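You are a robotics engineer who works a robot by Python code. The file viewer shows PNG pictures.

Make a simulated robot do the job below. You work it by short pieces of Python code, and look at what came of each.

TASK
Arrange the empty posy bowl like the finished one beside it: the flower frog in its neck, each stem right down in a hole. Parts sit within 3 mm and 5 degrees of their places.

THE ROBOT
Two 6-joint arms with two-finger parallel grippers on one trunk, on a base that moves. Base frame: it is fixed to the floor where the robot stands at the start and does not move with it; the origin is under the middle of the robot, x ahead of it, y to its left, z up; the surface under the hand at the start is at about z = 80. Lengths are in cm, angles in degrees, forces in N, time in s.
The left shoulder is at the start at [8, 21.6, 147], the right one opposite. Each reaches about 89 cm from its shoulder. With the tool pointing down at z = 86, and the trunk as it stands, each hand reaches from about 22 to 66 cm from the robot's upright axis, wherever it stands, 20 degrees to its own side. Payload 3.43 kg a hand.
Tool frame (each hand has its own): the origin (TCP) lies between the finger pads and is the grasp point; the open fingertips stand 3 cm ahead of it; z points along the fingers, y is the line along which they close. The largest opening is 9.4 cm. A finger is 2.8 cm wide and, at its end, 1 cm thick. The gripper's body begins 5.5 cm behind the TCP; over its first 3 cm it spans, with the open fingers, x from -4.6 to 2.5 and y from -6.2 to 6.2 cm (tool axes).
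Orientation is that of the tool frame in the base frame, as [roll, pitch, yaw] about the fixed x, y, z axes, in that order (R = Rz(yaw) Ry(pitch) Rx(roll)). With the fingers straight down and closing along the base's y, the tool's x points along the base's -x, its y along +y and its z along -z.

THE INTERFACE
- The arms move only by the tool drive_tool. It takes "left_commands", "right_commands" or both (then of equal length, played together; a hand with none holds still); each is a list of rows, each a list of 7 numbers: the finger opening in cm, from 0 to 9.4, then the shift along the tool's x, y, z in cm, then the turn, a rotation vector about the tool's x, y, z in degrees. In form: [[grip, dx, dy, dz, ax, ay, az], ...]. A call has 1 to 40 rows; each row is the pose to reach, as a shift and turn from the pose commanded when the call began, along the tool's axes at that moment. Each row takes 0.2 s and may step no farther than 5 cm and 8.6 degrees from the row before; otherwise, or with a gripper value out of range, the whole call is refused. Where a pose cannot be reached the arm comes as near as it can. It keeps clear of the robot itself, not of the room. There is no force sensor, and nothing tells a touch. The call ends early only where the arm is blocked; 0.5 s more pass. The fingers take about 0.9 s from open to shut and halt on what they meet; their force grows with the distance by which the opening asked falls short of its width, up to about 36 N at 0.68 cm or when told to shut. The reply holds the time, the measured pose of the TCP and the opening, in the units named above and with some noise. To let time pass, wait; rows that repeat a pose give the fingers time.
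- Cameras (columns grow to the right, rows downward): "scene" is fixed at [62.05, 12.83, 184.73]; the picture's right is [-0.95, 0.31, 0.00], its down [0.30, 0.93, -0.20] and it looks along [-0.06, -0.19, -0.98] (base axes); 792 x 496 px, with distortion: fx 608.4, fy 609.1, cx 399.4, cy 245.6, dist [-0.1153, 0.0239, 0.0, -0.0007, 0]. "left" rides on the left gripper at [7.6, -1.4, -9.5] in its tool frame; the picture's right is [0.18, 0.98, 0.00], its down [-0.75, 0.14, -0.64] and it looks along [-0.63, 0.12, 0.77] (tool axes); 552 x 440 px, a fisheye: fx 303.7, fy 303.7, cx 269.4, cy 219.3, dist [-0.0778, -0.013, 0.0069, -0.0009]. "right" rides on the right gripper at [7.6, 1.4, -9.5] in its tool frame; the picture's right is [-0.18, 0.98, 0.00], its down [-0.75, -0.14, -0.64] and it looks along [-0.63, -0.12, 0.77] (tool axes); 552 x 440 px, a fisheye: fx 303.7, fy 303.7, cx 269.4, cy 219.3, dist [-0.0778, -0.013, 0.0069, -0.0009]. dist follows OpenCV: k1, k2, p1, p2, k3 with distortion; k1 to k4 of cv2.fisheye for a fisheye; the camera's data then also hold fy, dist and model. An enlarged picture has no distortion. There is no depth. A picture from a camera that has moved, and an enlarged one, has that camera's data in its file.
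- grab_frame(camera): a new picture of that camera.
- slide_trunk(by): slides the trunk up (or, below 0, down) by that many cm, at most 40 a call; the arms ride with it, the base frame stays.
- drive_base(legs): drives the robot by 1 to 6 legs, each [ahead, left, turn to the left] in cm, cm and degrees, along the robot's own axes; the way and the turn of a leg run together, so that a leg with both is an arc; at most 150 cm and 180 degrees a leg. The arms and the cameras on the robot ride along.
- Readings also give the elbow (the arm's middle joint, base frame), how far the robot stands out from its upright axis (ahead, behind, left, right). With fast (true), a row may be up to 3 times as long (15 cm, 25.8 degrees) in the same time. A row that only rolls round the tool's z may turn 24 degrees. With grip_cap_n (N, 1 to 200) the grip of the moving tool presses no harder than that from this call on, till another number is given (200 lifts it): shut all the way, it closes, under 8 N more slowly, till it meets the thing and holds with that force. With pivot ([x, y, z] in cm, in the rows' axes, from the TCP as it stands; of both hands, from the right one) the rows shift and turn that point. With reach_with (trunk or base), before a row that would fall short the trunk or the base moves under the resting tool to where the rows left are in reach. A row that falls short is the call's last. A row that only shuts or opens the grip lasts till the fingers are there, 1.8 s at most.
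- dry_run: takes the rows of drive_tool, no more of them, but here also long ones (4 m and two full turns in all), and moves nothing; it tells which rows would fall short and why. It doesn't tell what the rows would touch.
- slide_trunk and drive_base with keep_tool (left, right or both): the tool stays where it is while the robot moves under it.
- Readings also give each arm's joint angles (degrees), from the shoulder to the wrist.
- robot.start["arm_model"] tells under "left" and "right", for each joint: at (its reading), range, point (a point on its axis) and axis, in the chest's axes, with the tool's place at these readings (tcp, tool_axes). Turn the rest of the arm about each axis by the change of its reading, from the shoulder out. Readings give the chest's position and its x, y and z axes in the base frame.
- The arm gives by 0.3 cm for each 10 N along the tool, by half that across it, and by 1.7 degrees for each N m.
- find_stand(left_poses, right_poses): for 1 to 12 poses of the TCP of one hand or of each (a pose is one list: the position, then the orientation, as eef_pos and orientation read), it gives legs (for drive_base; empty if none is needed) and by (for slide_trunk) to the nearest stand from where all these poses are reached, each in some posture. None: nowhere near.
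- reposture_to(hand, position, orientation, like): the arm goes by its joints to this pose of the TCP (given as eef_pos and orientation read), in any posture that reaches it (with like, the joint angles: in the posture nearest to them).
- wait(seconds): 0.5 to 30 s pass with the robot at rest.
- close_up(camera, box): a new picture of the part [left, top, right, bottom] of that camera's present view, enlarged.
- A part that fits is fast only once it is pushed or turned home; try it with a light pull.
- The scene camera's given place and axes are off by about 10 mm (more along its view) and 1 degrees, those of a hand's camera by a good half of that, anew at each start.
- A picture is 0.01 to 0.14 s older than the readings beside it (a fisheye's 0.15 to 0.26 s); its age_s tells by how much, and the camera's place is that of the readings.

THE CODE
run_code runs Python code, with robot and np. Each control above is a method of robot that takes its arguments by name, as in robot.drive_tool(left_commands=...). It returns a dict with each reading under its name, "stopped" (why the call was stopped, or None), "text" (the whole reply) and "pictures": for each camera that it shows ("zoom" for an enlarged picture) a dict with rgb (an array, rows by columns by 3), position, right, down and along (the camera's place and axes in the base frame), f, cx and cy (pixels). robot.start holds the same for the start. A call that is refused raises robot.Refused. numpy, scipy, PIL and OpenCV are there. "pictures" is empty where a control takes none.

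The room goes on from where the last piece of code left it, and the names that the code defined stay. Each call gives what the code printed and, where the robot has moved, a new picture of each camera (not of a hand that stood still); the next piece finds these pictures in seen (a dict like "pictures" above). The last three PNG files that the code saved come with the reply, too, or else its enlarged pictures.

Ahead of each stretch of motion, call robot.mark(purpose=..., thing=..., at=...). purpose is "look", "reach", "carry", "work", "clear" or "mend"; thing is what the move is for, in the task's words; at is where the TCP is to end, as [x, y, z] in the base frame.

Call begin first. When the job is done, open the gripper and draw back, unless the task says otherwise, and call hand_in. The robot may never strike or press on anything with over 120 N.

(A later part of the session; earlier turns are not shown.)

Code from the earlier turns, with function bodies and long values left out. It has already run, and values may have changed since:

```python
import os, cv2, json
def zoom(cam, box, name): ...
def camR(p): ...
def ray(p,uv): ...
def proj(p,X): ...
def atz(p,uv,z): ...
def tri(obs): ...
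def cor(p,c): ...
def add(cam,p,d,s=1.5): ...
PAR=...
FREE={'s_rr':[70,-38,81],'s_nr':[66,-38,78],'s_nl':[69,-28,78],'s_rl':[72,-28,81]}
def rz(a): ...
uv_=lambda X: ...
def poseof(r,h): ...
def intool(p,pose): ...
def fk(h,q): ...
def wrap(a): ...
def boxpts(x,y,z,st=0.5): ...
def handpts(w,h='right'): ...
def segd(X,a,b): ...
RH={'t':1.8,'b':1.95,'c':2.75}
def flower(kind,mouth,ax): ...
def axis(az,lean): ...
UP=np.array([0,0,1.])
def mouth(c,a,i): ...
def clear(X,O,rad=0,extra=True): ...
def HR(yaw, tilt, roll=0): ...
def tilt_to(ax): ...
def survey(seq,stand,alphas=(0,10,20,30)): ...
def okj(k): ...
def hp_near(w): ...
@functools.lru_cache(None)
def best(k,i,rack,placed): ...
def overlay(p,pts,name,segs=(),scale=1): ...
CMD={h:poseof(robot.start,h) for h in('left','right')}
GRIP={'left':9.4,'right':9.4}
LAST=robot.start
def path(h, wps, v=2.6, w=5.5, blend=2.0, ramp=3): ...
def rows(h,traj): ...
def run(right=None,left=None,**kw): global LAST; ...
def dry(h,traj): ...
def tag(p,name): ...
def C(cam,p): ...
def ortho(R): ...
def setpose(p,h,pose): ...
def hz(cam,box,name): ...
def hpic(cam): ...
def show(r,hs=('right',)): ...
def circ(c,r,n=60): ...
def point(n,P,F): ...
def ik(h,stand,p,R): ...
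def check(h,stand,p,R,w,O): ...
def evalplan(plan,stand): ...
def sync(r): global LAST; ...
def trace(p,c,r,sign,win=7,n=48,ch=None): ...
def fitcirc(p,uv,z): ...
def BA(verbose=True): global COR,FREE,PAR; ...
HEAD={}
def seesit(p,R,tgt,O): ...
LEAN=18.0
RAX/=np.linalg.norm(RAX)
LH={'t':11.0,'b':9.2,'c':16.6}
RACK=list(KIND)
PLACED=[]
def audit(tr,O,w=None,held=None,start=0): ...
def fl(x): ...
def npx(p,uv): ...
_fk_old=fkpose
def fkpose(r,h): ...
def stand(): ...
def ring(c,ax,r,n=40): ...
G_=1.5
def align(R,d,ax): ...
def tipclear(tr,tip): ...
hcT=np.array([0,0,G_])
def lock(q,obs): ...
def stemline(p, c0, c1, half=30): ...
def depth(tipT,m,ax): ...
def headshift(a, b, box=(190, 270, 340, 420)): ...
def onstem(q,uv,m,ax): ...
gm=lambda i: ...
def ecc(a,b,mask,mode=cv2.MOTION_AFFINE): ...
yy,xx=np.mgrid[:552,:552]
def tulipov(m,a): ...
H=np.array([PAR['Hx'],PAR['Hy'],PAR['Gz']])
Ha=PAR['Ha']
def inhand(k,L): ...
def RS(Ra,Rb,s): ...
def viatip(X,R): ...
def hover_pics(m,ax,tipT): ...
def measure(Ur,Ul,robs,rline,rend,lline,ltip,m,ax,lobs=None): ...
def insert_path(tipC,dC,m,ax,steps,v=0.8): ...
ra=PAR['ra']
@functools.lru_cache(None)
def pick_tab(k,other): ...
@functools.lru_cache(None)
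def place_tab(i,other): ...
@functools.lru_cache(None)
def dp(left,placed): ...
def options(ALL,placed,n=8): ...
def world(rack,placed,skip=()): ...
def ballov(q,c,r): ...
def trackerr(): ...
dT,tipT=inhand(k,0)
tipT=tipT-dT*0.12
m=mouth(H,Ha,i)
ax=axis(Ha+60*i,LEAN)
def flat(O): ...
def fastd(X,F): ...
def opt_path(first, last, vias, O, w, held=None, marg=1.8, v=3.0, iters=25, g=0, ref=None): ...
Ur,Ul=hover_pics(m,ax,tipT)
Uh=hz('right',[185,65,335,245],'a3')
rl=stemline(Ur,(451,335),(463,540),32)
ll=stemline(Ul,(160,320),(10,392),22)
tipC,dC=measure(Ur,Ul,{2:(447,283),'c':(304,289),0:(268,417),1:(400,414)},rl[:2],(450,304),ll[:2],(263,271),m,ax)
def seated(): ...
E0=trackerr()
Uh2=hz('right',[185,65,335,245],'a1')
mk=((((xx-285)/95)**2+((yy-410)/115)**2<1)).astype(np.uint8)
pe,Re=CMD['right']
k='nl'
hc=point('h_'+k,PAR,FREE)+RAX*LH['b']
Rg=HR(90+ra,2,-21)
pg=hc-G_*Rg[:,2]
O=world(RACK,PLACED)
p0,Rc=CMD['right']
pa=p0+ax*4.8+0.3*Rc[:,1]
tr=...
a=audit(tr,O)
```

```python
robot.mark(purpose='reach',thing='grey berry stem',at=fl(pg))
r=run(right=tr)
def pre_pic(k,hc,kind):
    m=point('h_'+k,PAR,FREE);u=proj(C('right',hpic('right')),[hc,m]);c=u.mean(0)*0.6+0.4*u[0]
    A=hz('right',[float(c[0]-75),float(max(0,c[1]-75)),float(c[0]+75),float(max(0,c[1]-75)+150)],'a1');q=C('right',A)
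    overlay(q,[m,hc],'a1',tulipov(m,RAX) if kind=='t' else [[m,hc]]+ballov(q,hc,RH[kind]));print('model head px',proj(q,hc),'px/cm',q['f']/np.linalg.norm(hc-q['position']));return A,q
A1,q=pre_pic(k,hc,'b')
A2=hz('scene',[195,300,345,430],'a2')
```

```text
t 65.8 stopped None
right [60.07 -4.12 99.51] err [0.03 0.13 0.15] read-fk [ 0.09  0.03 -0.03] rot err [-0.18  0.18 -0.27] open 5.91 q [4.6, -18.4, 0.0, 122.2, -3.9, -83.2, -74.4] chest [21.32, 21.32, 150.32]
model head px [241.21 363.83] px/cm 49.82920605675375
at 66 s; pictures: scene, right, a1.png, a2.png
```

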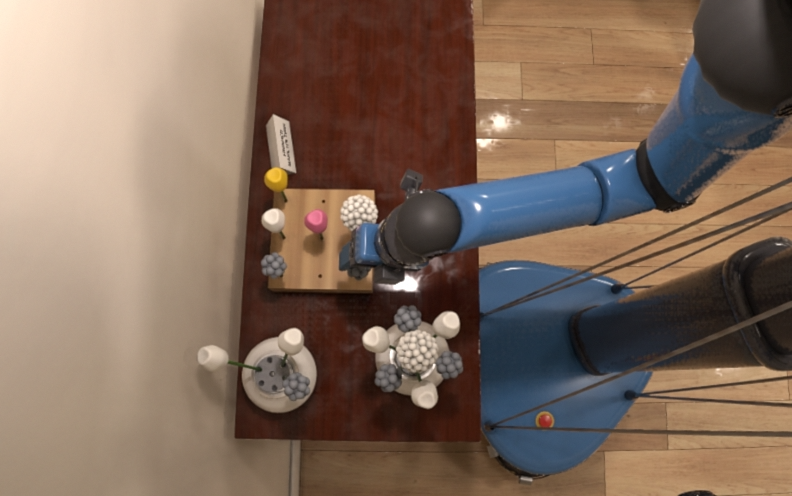

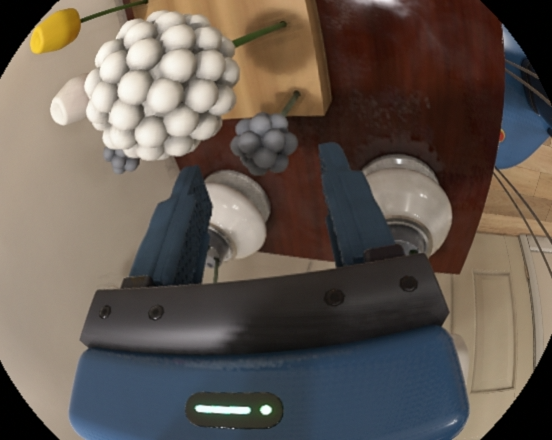

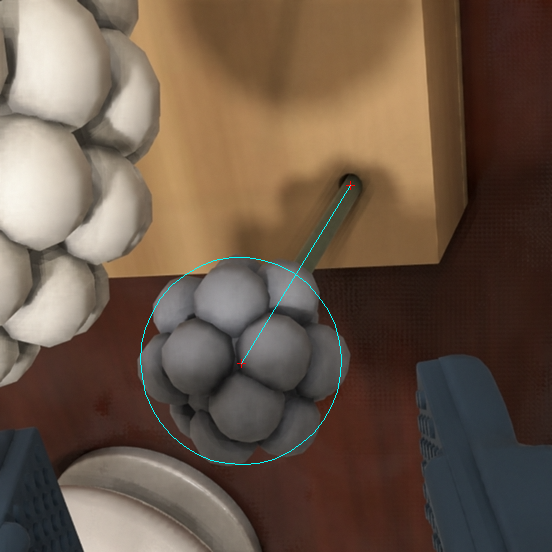

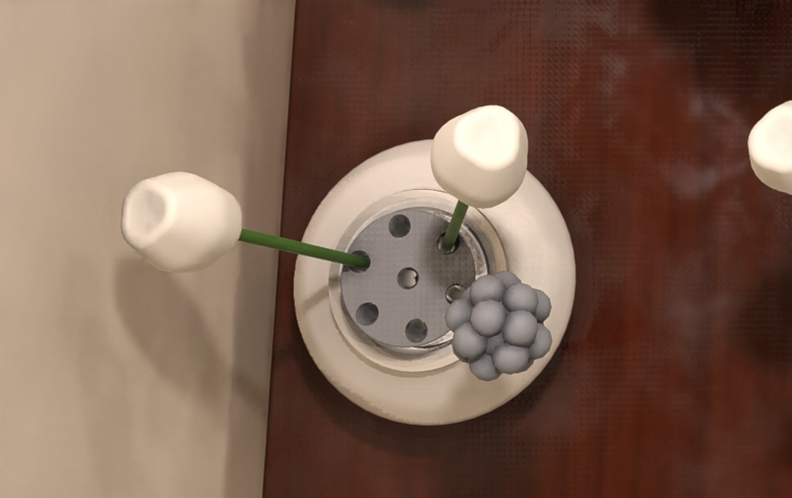

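```python
_path0=path
def path(h,wps,**kw):
    tr=_path0(h,wps,**kw);g=GRIP[h];gl=tr[-1][2];out=[]
    for p,R,x in tr:
        if abs(x-g)>=0.35: g=x if abs(gl-x)>=0.35 else gl
        out.append((p,R,g))
    return out
hc=hc+0.04*q['right']-0.05*q['down'];pg=hc-G_*Rg[:,2]-0.7*trackerr()
RACK.remove(k)
tr=path('right',[(pg,Rg,5.1)],v=1.5)
a=audit(tr,world(RACK,PLACED));assert a[0]>0.7 and a[2]
r=run(right=tr+[(pg,Rg,0.0)],grip_cap_n=10)
def grip_pic(k,kind):
    global dT,tipT
    dT,tipT=inhand(k,0);tipT=tipT-dT*0.12;print(dT,tipT)
    A=hz('right',[185,65,345,245],'a1');p,R=fkpose(LAST,'right');q=C('right',A)
    overlay(q,[point('h_'+k,PAR,FREE)],'a1',[[p+R@hcT,p+R@tipT]]+ballov(q,p+R@hcT,RH[kind]));return A
A4=grip_pic(k,'b')
```

```text
6 rows; hand [(0.83, 'r_nc', 4), (0.83, 'r_nc', 5), (0.98, 'r_nc', 3)] | load [] | j6 min -82.0 D max 44.5
every row is in reach
t 68.4 stopped None
right [61.78 -4.76 94.52] err [ 0.05  0.04 -0.03] read-fk [ 0.11  0.11 -0.09] rot err [-0.29 -0.03  0.18] open 3.8 q [5.8, -16.1, 0.0, 111.4, -3.5, -74.4, -75.5] chest [21.3, 21.33, 150.32]
mouth distance 9.072428038192294
[0.03 0.32 0.95] [ 0.36  3.96 13.41]
at 68 s; pictures: scene, right, a1.png
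```

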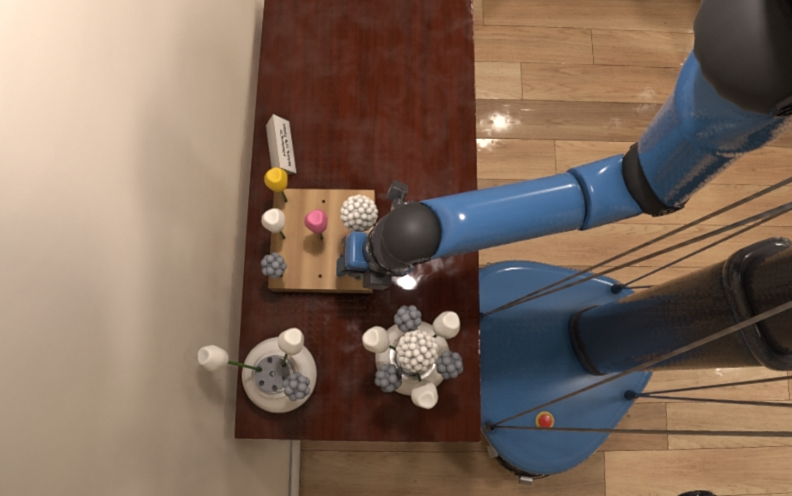

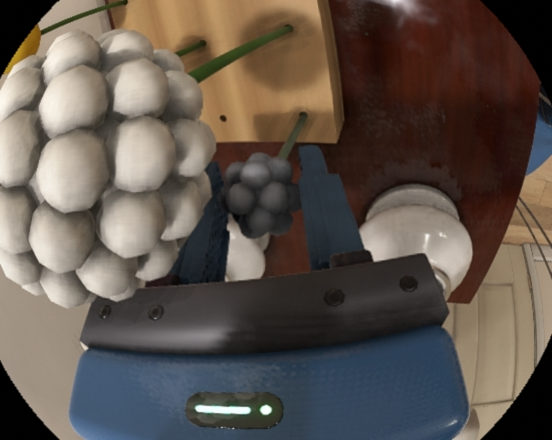

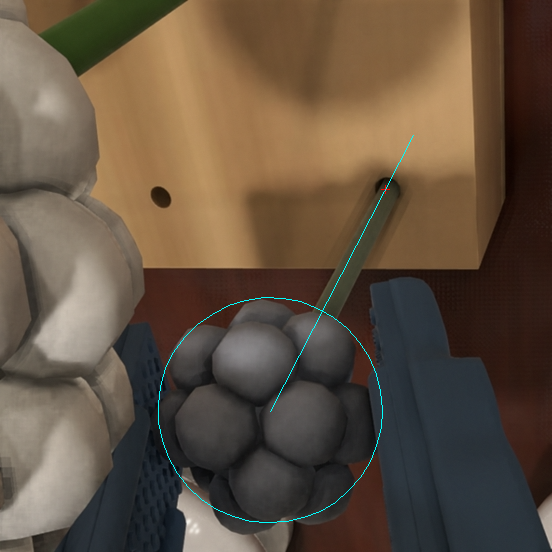

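```python
i=0;m=mouth(H,Ha,i);ax=axis(Ha+60*i,LEAN);az=Ha+60*i;a15=axis(az,15.5);O=world(RACK,PLACED)
for y in(70,80,90,100):
    o=[]
    for a_,dep in((a15,-1.1),(ax,3.3)):
        R=align(tilt_to(a_)@HR(y+ra,2,-19),dT,a_);p=viatip(m-ax*dep,R);c,kk=check('right',stand(),p,R,5.2 if dep>0 else 3.8,O);o.append((round(c[0],1),c[1],round(kk['j6']),round(kk['D']),round(seesit(p,R,m,O),1)))
    print(y,o)
R2=align(tilt_to(a15)@HR(90+ra,2,-19),dT,a15);p0=CMD['right'][0]
tr=opt_path([(p0+UP*4.6+[-0.1,0.1,0],Rg,0,1.8)],[(viatip(m+a15*2.8,R2),R2,0),(viatip(m+ax*1.1,R2),R2,0,1.2)],
  [(viatip([64,-3.0,93],Rg),Rg),(viatip([72,-3,96.5],Rg),Rg),(viatip([79,-1,96.5],RS(Rg,R2,0.2)),RS(Rg,R2,0.2)),(viatip([80.8,5,95.5],RS(Rg,R2,0.6)),RS(Rg,R2,0.6))],O,3.8,(hcT,tipT,1.95),ref=tipT)
a=audit(tr,O,3.8,(hcT,tipT,1.95));c,X=tipclear(tr,tipT);print(c);print(np.c_[X,[p for p,R,g in tr]])
```

```text
70 [(np.float64(1.3), 'wall', -99, 63, np.float64(2.6)), (np.float64(1.4), 'H5', -93, 65, np.float64(2.4))]
80 [(np.float64(1.6), 'wall', -98, 63, np.float64(2.4)), (np.float64(1.9), 'H5', -93, 65, np.float64(2.2))]
90 [(np.float64(1.9), 'wall', -98, 62, np.float64(2.2)), (np.float64(2.3), 'wall', -92, 64, np.float64(2.1))]
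100 [(np.float64(1.5), 'wall', -98, 61, np.float64(2.0)), (np.float64(1.9), 'wall', -92, 63, np.float64(1.9))]
cost 8.4
17 rows; hand [(0.86, 'r_nc', 0), (1.18, 'r_nc', 1), (1.51, 'H3', 9)] | load [(1.75, 'H3', 9), (1.75, 'H3', 10), (1.82, 'H5', 13)] | j6 min -105.0 D max 61.8
every row is in reach
1.05
[[ 62.8   -5.05  81.09  61.72  -4.79  95.03]
 [ 62.77  -5.02  82.36  61.69  -4.76  96.29]
 [ 62.84  -4.95  84.13  61.76  -4.69  98.07]
 [ 63.59  -4.63  86.05  62.56  -4.35  99.99]
 [ 65.12  -4.05  88.12  64.19  -3.73 102.07]
 [ 66.99  -3.37  90.05  66.22  -3.   104.01]
 [ 69.04  -2.66  91.7   68.47  -2.23 105.67]
 [ 71.22  -1.89  93.01  70.89  -1.36 106.98]
 [ 73.47  -1.04  93.94  73.44  -0.37 107.91]
 [ 75.64   0.05  94.45  75.95   0.88 108.41]
 [ 77.39   1.63  94.53  78.13   2.64 108.46]
 [ 78.83   3.53  94.2   80.09   4.72 108.07]
 [ 80.34   5.19  93.68  82.24   6.55 107.46]
 [ 81.82   6.5   93.    84.37   8.   106.67]
 [ 82.55   7.18  92.13  85.47   8.75 105.72]
 [ 82.55   7.25  91.36  85.54   8.84 104.93]
 [ 82.48   7.22  91.05  85.46   8.81 104.62]]
at 68 s; pictures: scene
```

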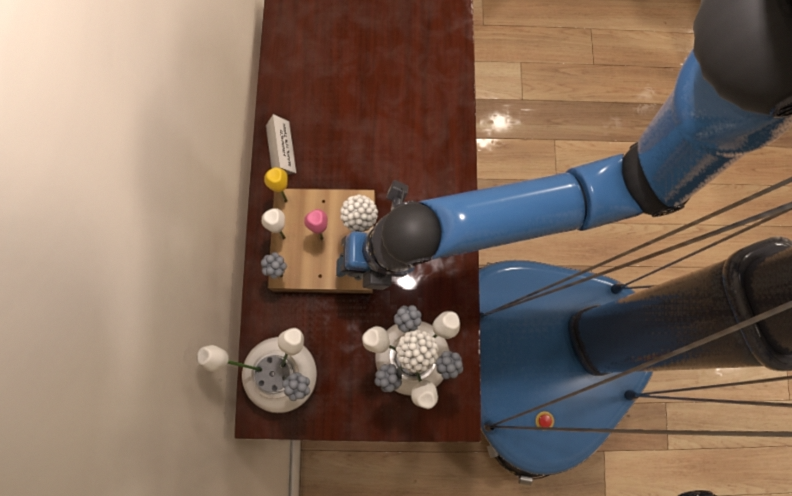

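```python
def head_dir(q,uv,i,L):
    m=mouth(H,Ha,i);d=ray(q,uv);o=q['position']-m;b=d@o;t=-b-np.sqrt(b*b-(o@o-L*L));v=(o+t*d)/L
    a=axis(Ha+60*i,18) if i!='c' else UP
    print(i,'lean',np.degrees(np.arccos(v[2])).round(1),'az',(np.degrees(np.arctan2(v[1],v[0]))%360).round(),'off nominal',np.degrees(np.arccos(v@a)).round(1));return v
qs=C('scene',A2)
ACT={3:head_dir(qs,(480,156),3,11.8),5:head_dir(qs,(181,222),5,11.8),2:head_dir(qs,(499,326),2,9.45)}
_world0=world
def world(rack,placed,skip=()):
    O=_world0(rack,placed,skip)
    for i in placed:
        if i in ACT and 'H'+str(i) in O: O['H'+str(i)]=flower('bt'[i%2],mouth(H,Ha,i)+ACT[i]*0.2,ACT[i])
    return O
O=world(RACK,PLACED)
tr=opt_path([(p0+UP*5.6+[-0.1,0.1,0],Rg,0,1.8)],[(viatip(m+a15*2.8,R2),R2,0),(viatip(m+ax*1.1,R2),R2,0,1.2)],
  [(viatip([66,-3.5,91],Rg),Rg),(viatip([72,-2,94.5],Rg),Rg),(viatip([77.5,0.5,95.5],RS(Rg,R2,0.3)),RS(Rg,R2,0.3)),(viatip([80.2,5,94.5],RS(Rg,R2,0.6)),RS(Rg,R2,0.6))],O,3.8,(hcT,tipT,1.95),ref=tipT,marg=2.0)
a=audit(tr,O,3.8,(hcT,tipT,1.95));c,X=tipclear(tr,tipT);print(c,X[:5])
assert a[0]>0.8 and a[1]>1.4 and a[2] and c>0.8
robot.mark(purpose='carry',thing='grey berry stem',at=fl(viatip(m-ax*3.3,align(R2,dT,ax))))
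r=run(right=tr)
def hover_pics(m,ax,tipT):
    p,R=fkpose(LAST,'right');q=C('right',hpic('right'));u=proj(q,(H+m)/2+UP*0.6)
    y0=max(0,u[1]-36);a=hz('right',[float(u[0]-36),float(y0),float(u[0]+36),float(y0+72)],'a1')
    b=hz('left',[0,180,50,235],'a2');tag(b,'eL')
    tip=p+R@tipT;d=R@dT
    for nm,pic in(('right',a),('left',b)):
        q=C(nm,pic);print(nm,'holes',{i:tuple(np.round(proj(q,mouth(H,Ha,i))).astype(int).tolist()) for i in[0,1,2,3,4,5,'c']},'tip',proj(q,tip),'stem 2cm',proj(q,tip-2*d))
    return a,b
Ur,Ul=hover_pics(m,ax,tipT);Uh=hz('right',[185,65,345,245],'a3')
```

```text
3 lean 20.4 az 204.0 off nominal 2.4
5 lean 21.7 az 326.0 off nominal 3.8
2 lean 20.9 az 140.0 off nominal 3.1
cost 11.3
18 rows; hand [(0.85, 'r_nc', 0), (1.16, 'r_nc', 1), (1.75, 'H3', 9)] | load [(1.99, 'H5', 17), (2.0, 'H5', 14), (2.06, 'H3', 10)] | j6 min -105.0 D max 61.8
every row is in reach
1.05 [[62.8  -5.05 81.08]
 [62.78 -5.03 82.31]
 [62.75 -5.   84.01]
 [63.05 -4.9  85.68]
 [64.29 -4.6  87.29]]
t 72.4 stopped None
right [ 85.45   8.84 104.65] err [-0.01  0.04  0.03] read-fk [0.09 0.03 0.17] rot err [-0.12  0.04 -0.05] open 3.8 q [-13.2, 36.3, 0.0, 63.1, -11.4, -98.1, -59.9] chest [21.33, 21.32, 150.32]
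right holes {0: (198, 368), 1: (346, 396), 2: (464, 266), 3: (429, 92), 4: (266, 62), 5: (153, 208), 'c': (308, 237)} tip [182.04 400.01] stem 2cm [151.83 458.33]
left holes {0: (361, 362), 1: (382, 319), 2: (303, 252), 3: (198, 230), 4: (182, 278), 5: (265, 343), 'c': (284, 299)} tip [337.34 397.89] stem 2cm [289.78 464.83]
at 72 s; pictures: scene, right, a1.png, a2.png, a3.png
```

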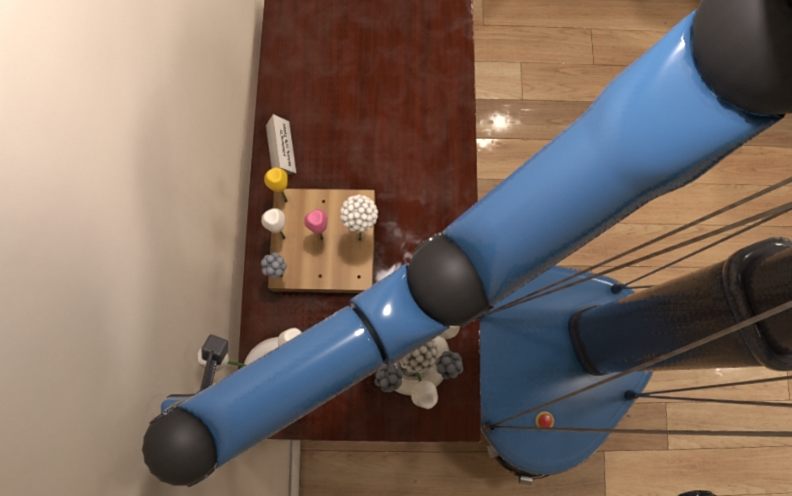

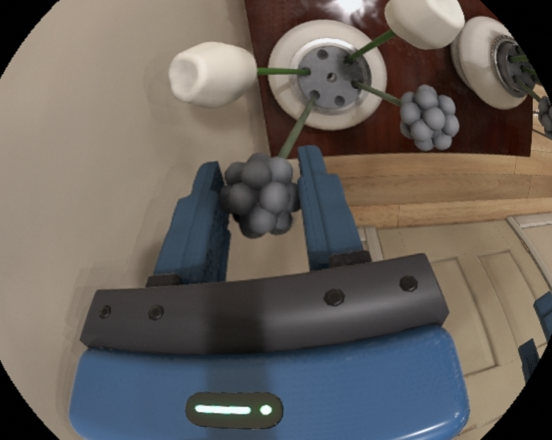

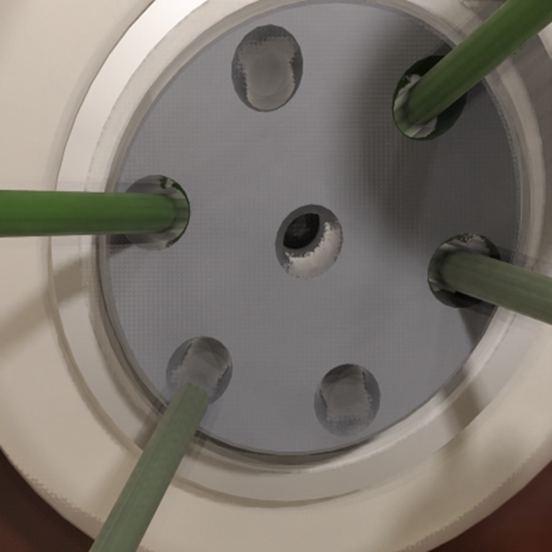

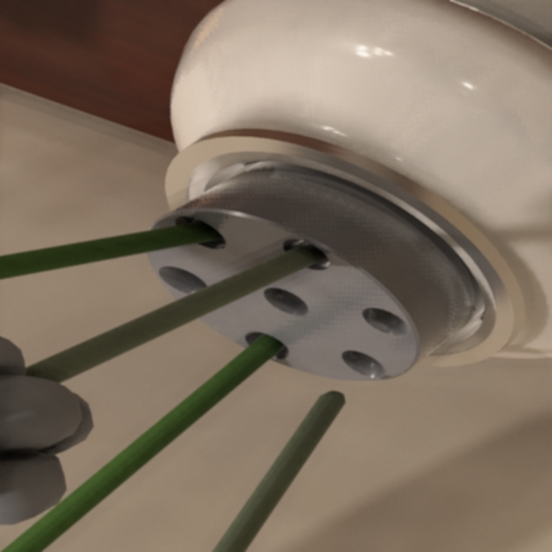

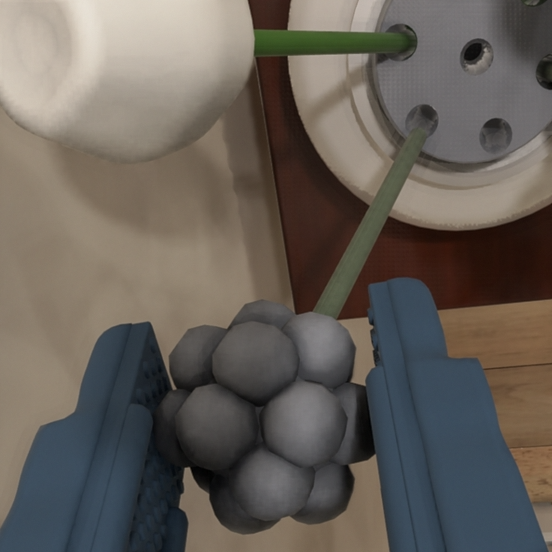

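```python
rl=stemline(Ur,(172,437),(120,538),30);ll=stemline(Ul,(320,420),(240,538),22);print(rl,ll)
tipC,dC=measure(Ur,Ul,{0:(200,370),1:(347,399),'c':(309,241),4:(267,68)},rl[:2],(198,385),ll[:2],(338,395),m,ax,{'c':(286,301),1:(384,321),0:(363,364),4:(183,280)})
def offs():
    X=CMD['right'][0]+CMD['right'][1]@tipC-m;return np.linalg.norm(X-ax*(X@ax))
assert offs()<0.3
E0=trackerr()
tr=insert_path(tipC,dC,m,ax,[(-0.5,axis(az,16)),(1.5,axis(az,17.3)),(3.55,ax)])
a=audit(tr,O,5.2);assert a[0]>0.8 and a[2]
r=run(right=tr);seated()
Uh2=hz('right',[185,65,345,245],'a1');Ul2=hz('left',[0,180,50,235],'a2')
mk=((((xx-268)/100)**2+((yy-415)/115)**2<1)).astype(np.uint8);print(ecc(Uh,Uh2,mk,cv2.MOTION_TRANSLATION))
```

```text
(array([171.66, 436.82]), array([119.17, 537.57]), np.float64(37.75)) (array([318.4, 418.9]), array([237.85, 536.52]), np.float64(25.5))
lock [1.24 3.71] spread [0.66 1.36]
lock [1.83 1.78] spread [0.42 0.15]
res [-0.   0.  -0.4  0.1 -0.7 -0.8  0.5 -0.2  0.1  0.1]
tip [82.29  7.2  91.02] vs model [-0.16 -0.03 -0.06] gap 1.02 lateral [-0.16 -0.01  0.05] dir [0.26 0.11 0.96] lean 16.3 off axis 1.7 L 12.66
8 rows; hand [(1.94, 'wall', 0), (1.97, 'wall', 1), (2.02, 'wall', 2)] | load [] | j6 min -98.0 D max 63.6
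every row is in reach
t 74.2 stopped None
right [ 84.89   8.43 100.35] err [0.19 0.04 0.24] read-fk [-0.03  0.02  0.06] rot err [-0.13  0.1  -0.12] open 3.8 q [-13.0, 36.4, 0.0, 55.2, -11.5, -92.1, -58.8] chest [21.3, 21.34, 150.32]
depth by arm 3.23 give 0.32
(0.9653956511950661, array([[1.  , 0.  , 0.02],
       [0.  , 1.  , 0.56]], dtype=float32))
at 74 s; pictures: scene, right, a1.png, a2.png
```

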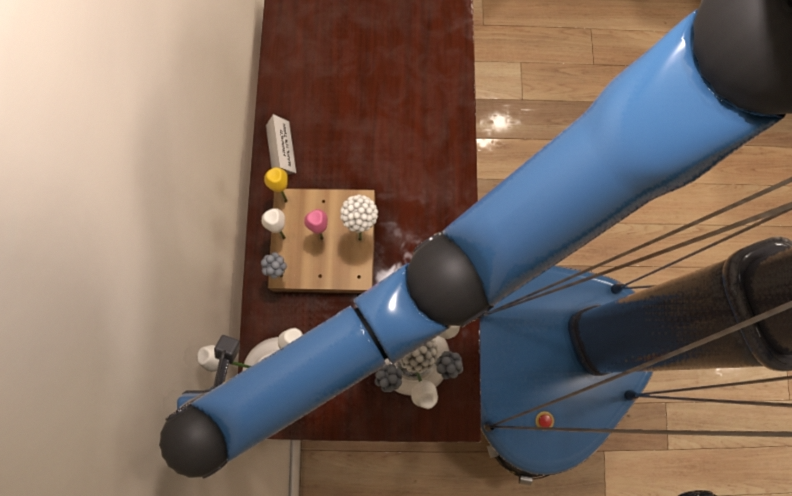

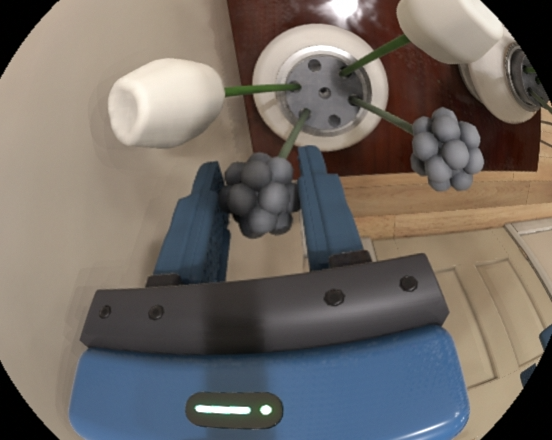

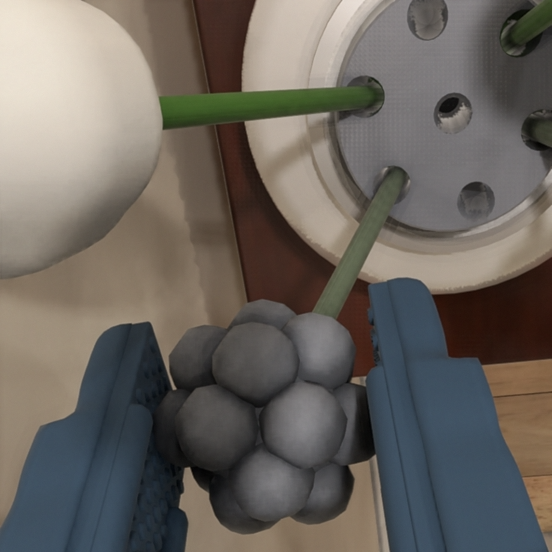

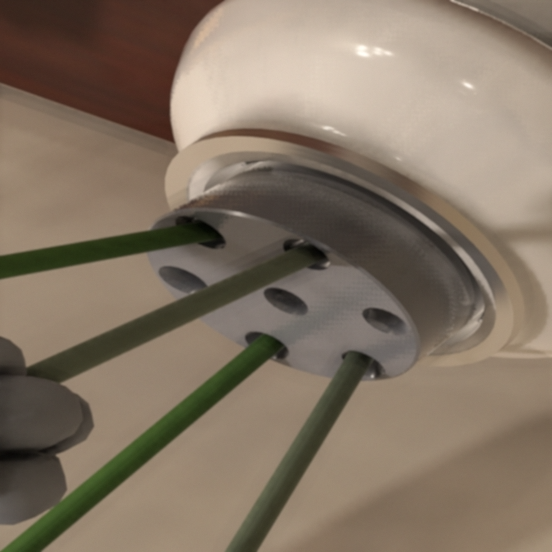

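```python
pe,Re=CMD['right']
robot.mark(purpose='clear',thing='grey berry stem',at=fl(pe+UP*5))
r=run(right=[(pe+ax*0.1,Re,5.6),(pe+ax*0.15,Re,5.6)])
PLACED.append(0);ACT[0]=axis(az,21)
k='fc';hc=point('h_'+k,PAR,FREE)+RAX*LH['t'];Rg=HR(45+ra,10);pg=hc-G_*Rg[:,2]
O=world(RACK,PLACED);p0,Rc=CMD['right']
pa=p0+UP*4.6+[0.35,0.1,0]
tr=opt_path([(pa,Rc,5.6,2.0)],[(pg-7.5*Rg[:,2],Rg,5.1),(pg-5.2*Rg[:,2],Rg,5.1,2.0)],[(np.array([81.5,4,109]),RS(Rc,Rg,0.25)),(np.array([76,-6,107.5]),RS(Rc,Rg,0.7))],O,5.6,g=5.6,iters=20,marg=2.0)
a=audit(tr,O);a2=audit(tr[4:],O)
assert a[0]>0.3 and a2[0]>1.4 and a[2]
robot.mark(purpose='reach',thing='white tulip',at=fl(pg))
r=run(right=tr)
A1,q=pre_pic(k,hc,'t')
A2=hz('scene',[195,300,345,430],'a2')
```

```text
t 75.2 stopped None
right [ 84.76   8.4  100.21] err [ 0.02 -0.01 -0.04] read-fk [0.   0.09 0.04] rot err [-0.15  0.2  -0.12] open 5.62 q [-13.0, 36.2, 0.0, 55.3, -11.5, -92.1, -58.8] chest [21.32, 21.32, 150.31]
cost 9.7
17 rows; hand [(0.57, 'H0', 0), (0.79, 'H0', 1), (1.53, 'H0', 2)] | load [] | j6 min -110.0 D max 63.4
every row is in reach
13 rows; hand [(1.87, 'r_fc', 12), (2.23, 'r_fr', 11), (2.64, 'H3', 4)] | load [] | j6 min -110.0 D max 57.1
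every row is in reach
t 79.4 stopped None
right [ 71.46 -15.9  101.99] err [0.1  0.05 0.15] read-fk [ 0.03  0.02 -0.05] rot err [0.21 0.09 0.25] open 5.34 q [23.9, 12.3, 0.0, 96.2, 7.9, -102.0, -47.2] chest [21.32, 21.31, 150.32]
model head px [288.16 378.81] px/cm 48.29127059773652
at 79 s; pictures: scene, right, a1.png, a2.png
```

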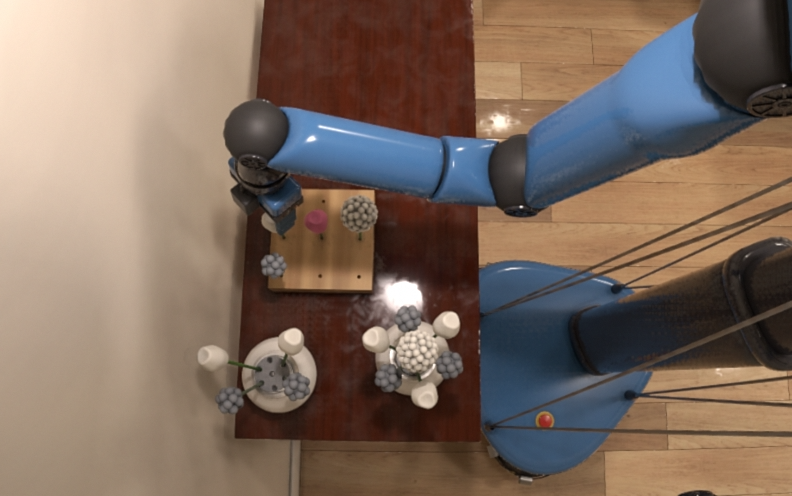

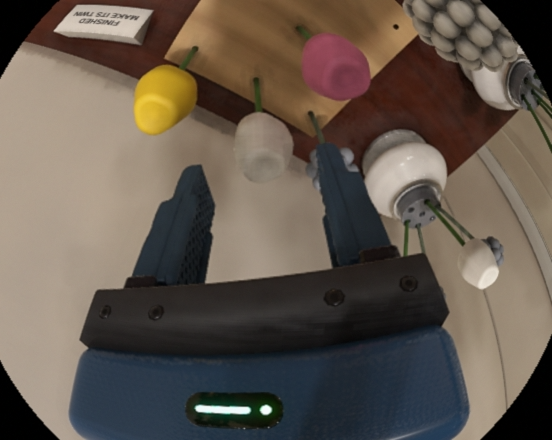

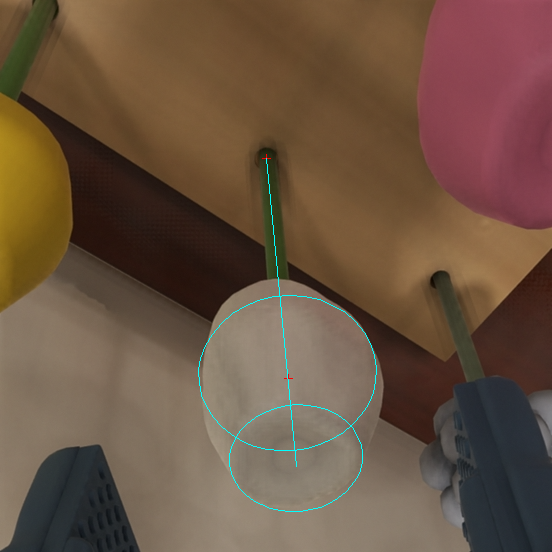

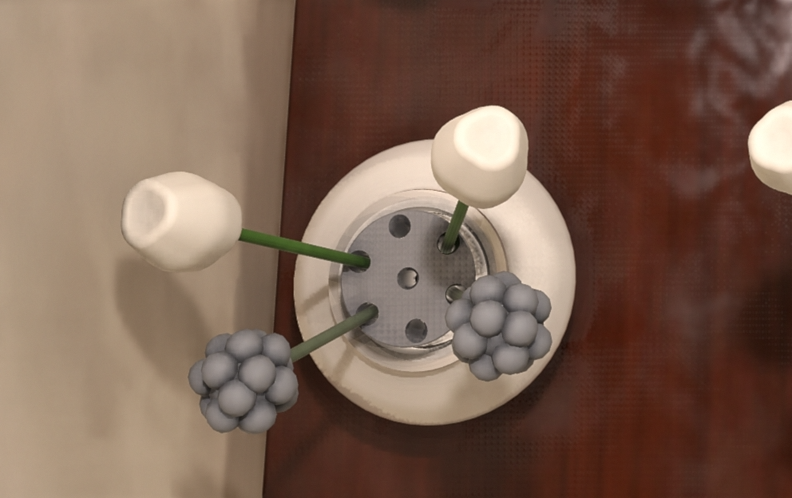

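```python
ACT[0]=head_dir(C('scene',A2),(243,381),0,9.45)
hc=hc+0.07*q['right'];pg=hc-G_*Rg[:,2]-0.7*trackerr()
RACK.remove(k)
tr=path('right',[(pg,Rg,GRIP['right'])],v=1.5)
a=audit(tr,world(RACK,PLACED),5.35);assert a[0]>0.7 and a[2]
r=run(right=tr+[(pg,Rg,0.0)],grip_cap_n=10)
A4=grip_pic(k,'t')
i=1;m=mouth(H,Ha,i);az=Ha+60*i;ax=axis(az,LEAN);O=world(RACK,PLACED)
for y in(-5,5,15,25,35):
    o=[]
    for dep in(-1.1,3.3):
        R=align(tilt_to(ax)@HR(y+ra,8),dT,ax);p=viatip(m-ax*dep,R);c,kk=check('right',stand(),p,R,4.8 if dep>0 else 3.4,O);o.append((round(float(c[0]),1),c[1],round(kk['j6']),round(kk['D']),round(float(seesit(p,R,m,O)),1)))
    print(y,o)
```

```text
0 lean 22.2 az 24.0 off nominal 4.2
6 rows; hand [(1.27, 'r_mc', 5), (1.29, 'r_mc', 4), (1.3, 'r_mc', 3)] | load [] | j6 min -101.0 D max 54.4
every row is in reach
t 82.4 stopped None
right [ 72.22 -15.59  96.68] err [ 0.13 -0.06  0.06] read-fk [ 0.08  0.01 -0.02] rot err [ 0.11 -0.13 -0.11] open 3.35 q [23.1, 12.0, 0.0, 87.0, 7.6, -92.2, -47.4] chest [21.32, 21.32, 150.32]
mouth distance 11.161733683105066
[ 0.15 -0.04  0.99] [ 2.19 -0.52 15.97]
-5 [(4.1, 'H2', -105, 59, 1.9), (0.9, 'H2', -99, 60, 1.9)]
5 [(4.3, 'H2', -105, 59, 1.3), (1.4, 'H2', -99, 60, 1.2)]
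15 [(4.5, 'H2', -105, 58, 0.8), (1.6, 'H0', -99, 60, 0.5)]
25 [(4.5, 'H0', -105, 58, 0.3), (1.2, 'H0', -99, 59, -0.1)]
35 [(4.4, 'H0', -105, 58, -0.0), (0.7, 'H0', -99, 59, -0.6)]
at 82 s; pictures: scene, right, a1.png
```

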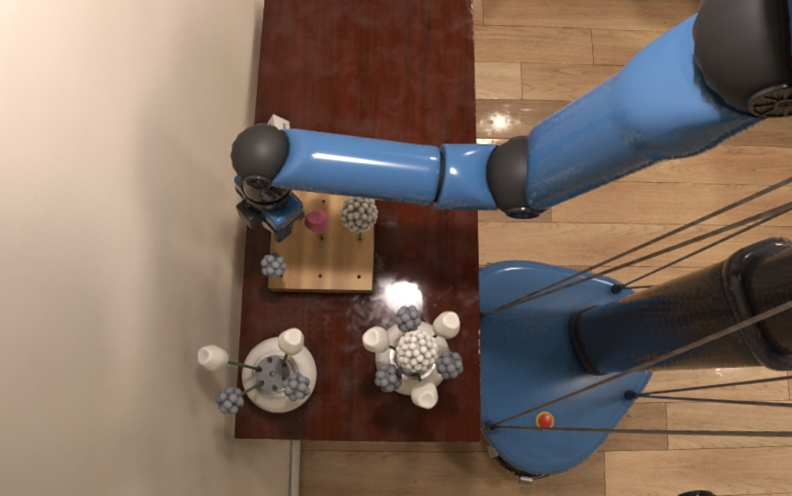

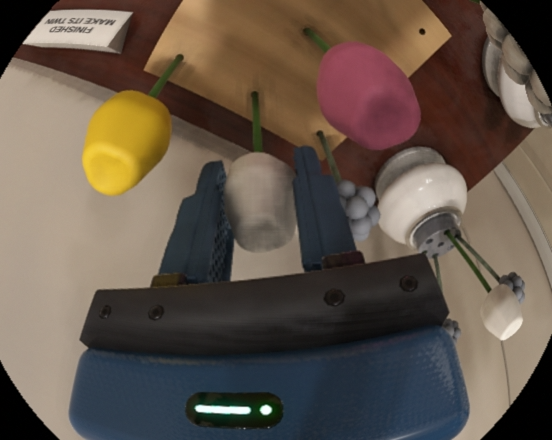

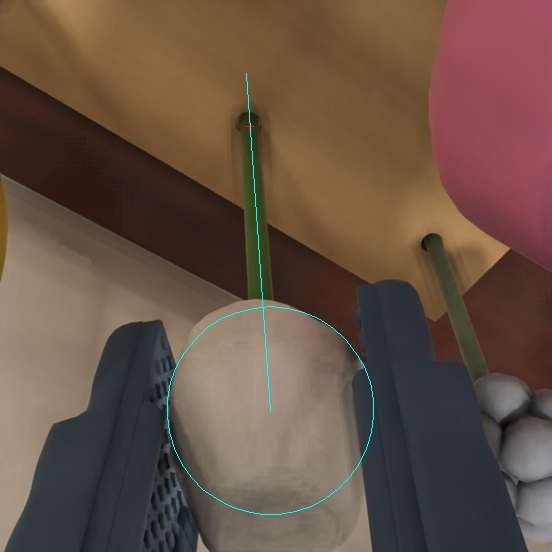

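```python
R2=align(tilt_to(ax)@HR(8+ra,8),dT,ax);p0=CMD['right'][0]
Rv=align(HR(25+ra,10),dT,axis(160,10))
tr=opt_path([(p0+UP*5.4,Rg,0,1.8)],[(viatip(m+ax*2.8,R2),R2,0),(viatip(m+ax*1.1,R2),R2,0,1.2)],
  [(viatip([74.5,-14.5,92],RS(Rg,Rv,0.5)),RS(Rg,Rv,0.5)),(viatip([78,-9,96.5],Rv),Rv),(viatip([79.8,-1,96],RS(Rv,R2,0.3)),RS(Rv,R2,0.3)),(viatip([80.3,5,94.5],RS(Rv,R2,0.7)),RS(Rv,R2,0.7))],O,3.4,(hcT,tipT,1.95),ref=tipT,marg=2.0)
a=audit(tr,O,3.4,(hcT,tipT,1.95));c,X=tipclear(tr,tipT);print(c);print(np.c_[X,[p for p,R,g in tr]])
assert a[0]>1.0 and a[1]>1.4 and a[2] and c>0.8
robot.mark(purpose='carry',thing='white tulip',at=fl(viatip(m-ax*3.3,R2)))
r=run(right=tr)
Ur,Ul=hover_pics(m,ax,tipT);Uh=hz('right',[185,65,345,245],'a3')
```

```text
cost 5.3
18 rows; hand [(1.7, 'r_mc', 0), (1.89, 'r_mc', 1), (2.32, 'r_mc', 2)] | load [(1.98, 'H2', 17), (1.98, 'r_fl', 6), (2.09, 'H2', 16)] | j6 min -108.0 D max 58.5
every row is in reach
1.05
[[ 72.87 -15.74  81.02  72.09 -15.53  97.12]
 [ 72.87 -15.74  82.31  72.09 -15.53  98.42]
 [ 72.87 -15.74  84.11  72.09 -15.53 100.22]
 [ 73.44 -15.49  86.04  72.49 -15.15 102.13]
 [ 74.92 -14.86  88.2   73.53 -14.16 104.25]
 [ 76.74 -13.74  90.29  74.86 -12.51 106.26]
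 [ 78.15 -12.11  92.02  76.   -10.38 107.9 ]
 [ 79.09 -10.02  93.24  76.87  -7.82 109.06]
 [ 79.56  -7.63  93.91  77.46  -5.03 109.69]
 [ 79.7   -5.02  94.17  77.84  -2.07 109.91]
 [ 79.83  -2.42  94.22  78.28   0.88 109.93]
 [ 79.99   0.15  94.06  78.79   3.82 109.72]
 [ 80.15   2.71  93.79  79.34   6.74 109.38]
 [ 80.3    5.24  93.4   79.93   9.64 108.91]
 [ 80.44   7.58  92.89  80.5   12.3  108.31]
 [ 80.49   8.77  92.11  80.81  13.67 107.47]
 [ 80.48   8.83  91.37  80.85  13.77 106.71]
 [ 80.47   8.72  91.05  80.84  13.66 106.39]]
t 86.3 stopped None
right [ 80.9   13.75 106.31] err [ 0.06  0.08 -0.08] read-fk [ 0.   -0.05  0.06] rot err [0.   0.17 0.18] open 3.35 q [-22.2, 30.6, 0.0, 74.7, -19.4, -104.9, 27.5] chest [21.32, 21.29, 150.32]
right holes {0: (342, 408), 1: (370, 277), 2: (262, 156), 3: (130, 182), 4: (118, 320), 5: (222, 425), 'c': (241, 299)} tip [379.08 304.58] stem 2cm [383.36 363.34]
left holes {0: (361, 362), 1: (382, 319), 2: (303, 252), 3: (198, 230), 4: (182, 278), 5: (265, 343), 'c': (284, 299)} tip [369.71 347.28] stem 2cm [332.01 403.65]
at 86 s; pictures: scene, right, a1.png, a2.png, a3.png
```

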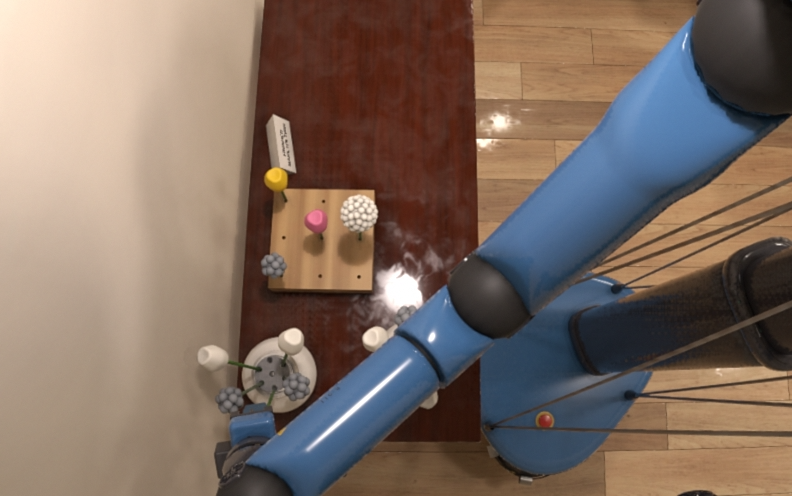

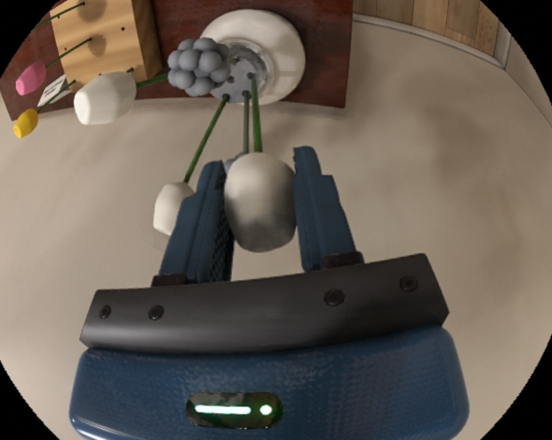

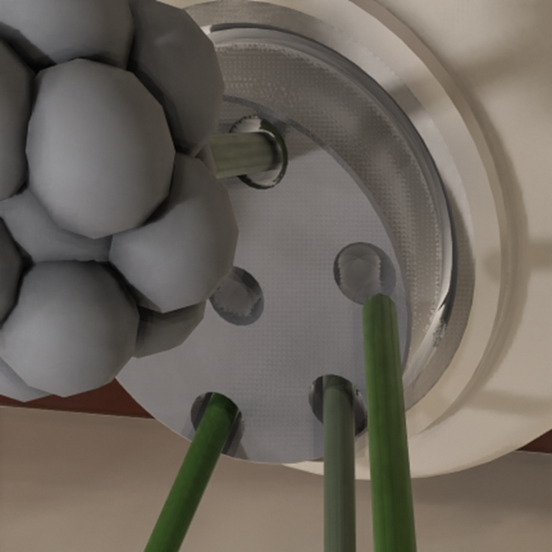

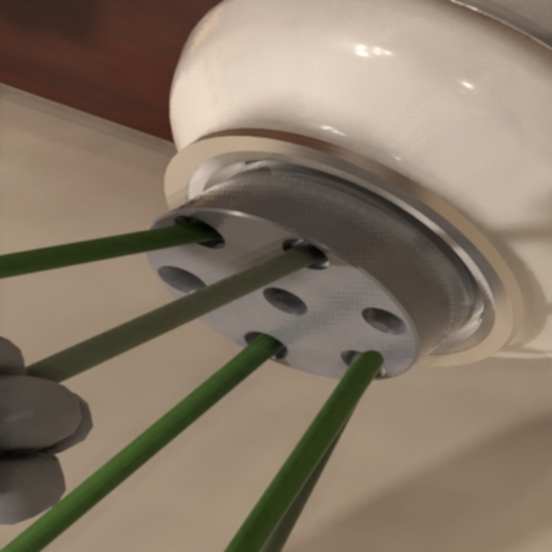

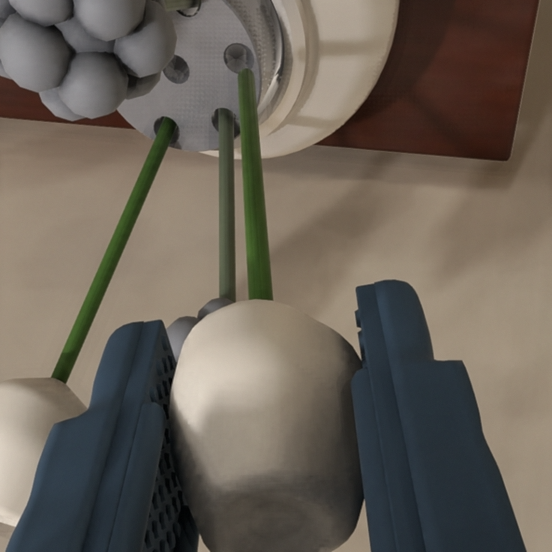

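```python
rl=stemline(Ur,(381,330),(395,540),26);ll=stemline(Ul,(352,388),(248,538),19);print(rl,ll)
tipC,dC=measure(Ur,Ul,{1:(364,273),'c':(236,295),2:(257,152),0:(337,404),5:(216,421)},rl[:2],(380,294),ll[:2],(374,355),m,ax,{'c':(285,301),1:(384,321),4:(182,280)})
assert offs()<0.35
E0=trackerr()
tr=insert_path(tipC,dC,m,ax,[(-0.5,ax),(3.55,ax)])
a=audit(tr,O,4.8);assert a[0]>0.8 and a[2]
r=run(right=tr);seated()
Uh2=hz('right',[185,65,345,245],'a1');Ul2=hz('left',[0,180,50,235],'a2')
mk=((((xx-268)/85)**2+((yy-425)/135)**2<1)).astype(np.uint8);print(ecc(Uh,Uh2,mk,cv2.MOTION_TRANSLATION))
```

```text
(array([379.5, 330.1]), array([393.5, 540.1]), np.float64(36.75)) (array([351.14, 387.43]), array([249.95, 539.3 ]), np.float64(27.0))
lock [-5.34 -3.96] spread [0.63 0.35]
lock [1.14 1.72] spread [0.59 0.11]
res [-0.5 -0.3  0.5  0.6 -0.3 -1.   1.1  0.3  0.9 -0.3]
tip [80.58  8.86 91.02] vs model [0.09 0.05 0.05] gap 1.11 lateral [ 0.11  0.13 -0.05] dir [0.05 0.3  0.95] lean 17.7 off axis 0.6 L 14.58
9 rows; hand [(1.28, 'H2', 8), (1.33, 'H2', 7), (1.5, 'H2', 6)] | load [] | j6 min -105.0 D max 59.6
every row is in reach
t 88.4 stopped None
right [ 80.48  12.17 102.23] err [ 0.06 -0.04  0.25] read-fk [-0.01  0.17  0.03] rot err [ 0.28  0.03 -0.02] open 3.35 q [-20.9, 27.8, 0.0, 71.9, -19.3, -98.7, 28.3] chest [21.24, 21.37, 150.32]
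depth by arm 3.13 give 0.42
(0.9856564606666075, array([[ 1.  ,  0.  , -0.01],
       [ 0.  ,  1.  ,  0.12]], dtype=float32))
at 88 s; pictures: scene, right, a1.png, a2.png
```

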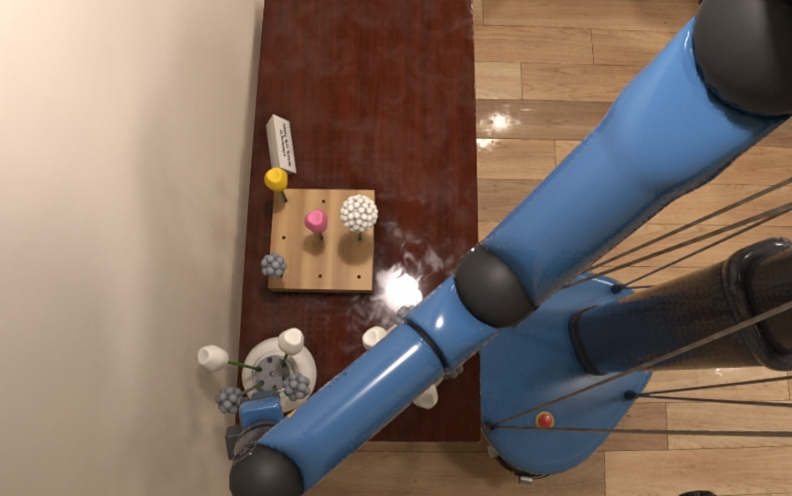

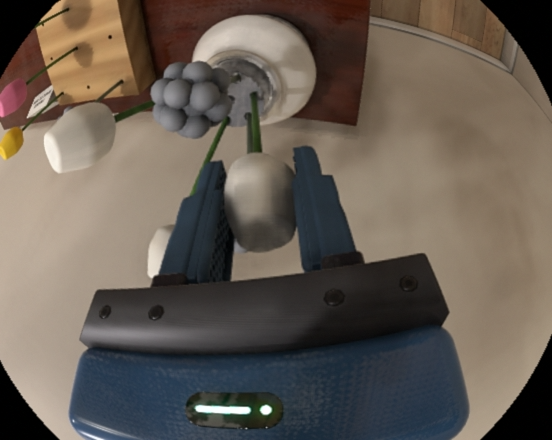

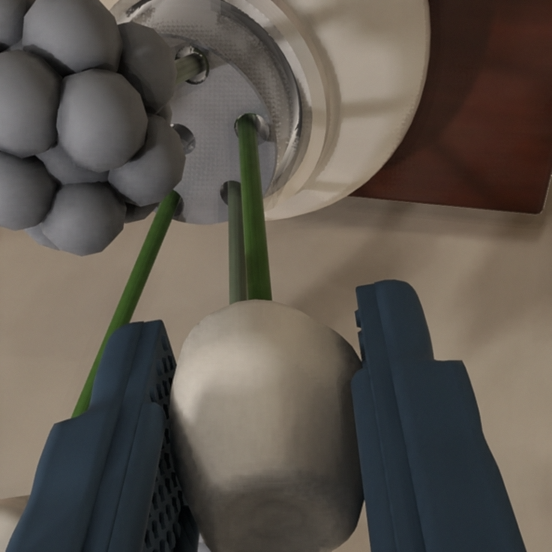

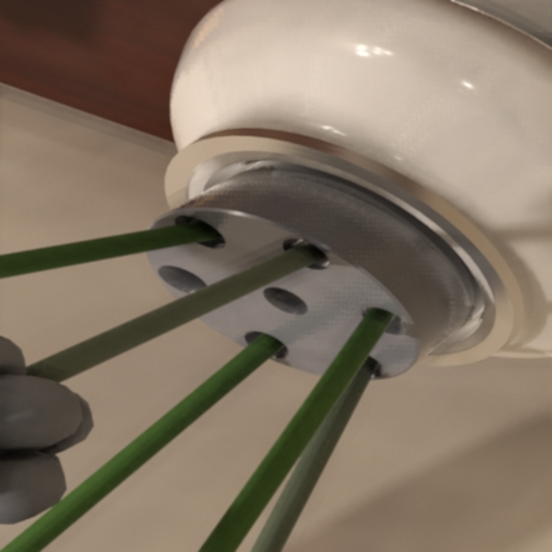

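```python
pe,Re=CMD['right']
robot.mark(purpose='clear',thing='white tulip',at=fl(pe+ax*5))
po=pe+ax*0.15+0.3*Re[:,1]
r=run(right=[(pe+ax*0.1,Re,5.1),(po,Re,5.1)])
PLACED.append(1);ACT[1]=axis(az,21.3)
k='fl';hc=point('h_'+k,PAR,FREE)+RAX*LH['b'];Rg=HR(12+ra,5);pg=hc-G_*Rg[:,2]
O=world(RACK,PLACED);p0,Rc=CMD['right']
pa=p0+ACT[1]*5.4+0.2*Rc[:,1]
tr=opt_path([(pa,Rc,5.1,2.0)],[(pg-8*Rg[:,2],Rg,5.5),(pg-5.0*Rg[:,2],Rg,5.5,2.0)],[(np.array([78.5,9,109.5]),RS(Rc,Rg,0.4)),(np.array([76.5,-1,109]),RS(Rc,Rg,0.9))],O,5.5,g=5.1,iters=25,marg=2.0)
a=audit(tr,O);a2=audit(tr[4:],O)
assert a[0]>0.25 and a2[0]>1.4 and a[2]
robot.mark(purpose='reach',thing='grey berry stem',at=fl(pg))
r=run(right=tr)
A1,q=pre_pic(k,hc,'b')
A2=hz('scene',[195,310,345,440],'a2')
```

```text
t 89.1 stopped None
right [ 80.52  12.53 102.06] err [ 0.04 -0.01  0.03] read-fk [ 0.13 -0.03  0.1 ] rot err [-0.23  0.21  0.01] open 5.08 q [-21.4, 28.3, 0.0, 70.7, -19.7, -98.5, 28.8] chest [21.28, 21.22, 150.25]
cost 5.4
16 rows; hand [(0.36, 'H1', 0), (0.51, 'H1', 1), (0.92, 'H1', 2)] | load [] | j6 min -110.0 D max 59.6
every row is in reach
12 rows; hand [(1.74, 'H3', 5), (2.24, 'H3', 6), (2.3, 'H1', 0)] | load [] | j6 min -110.0 D max 54.8
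every row is in reach
t 92.6 stopped None
right [74.15 -9.28 99.88] err [-0.02 -0.07  0.11] read-fk [0.16 0.12 0.15] rot err [-0.12  0.01 -0.12] open 5.46 q [11.5, 13.9, 0.0, 90.6, 0.2, -99.5, -3.5] chest [21.25, 21.24, 150.26]
model head px [280.69 360.47] px/cm 50.084595089641226
at 93 s; pictures: scene, right, a1.png, a2.png
```

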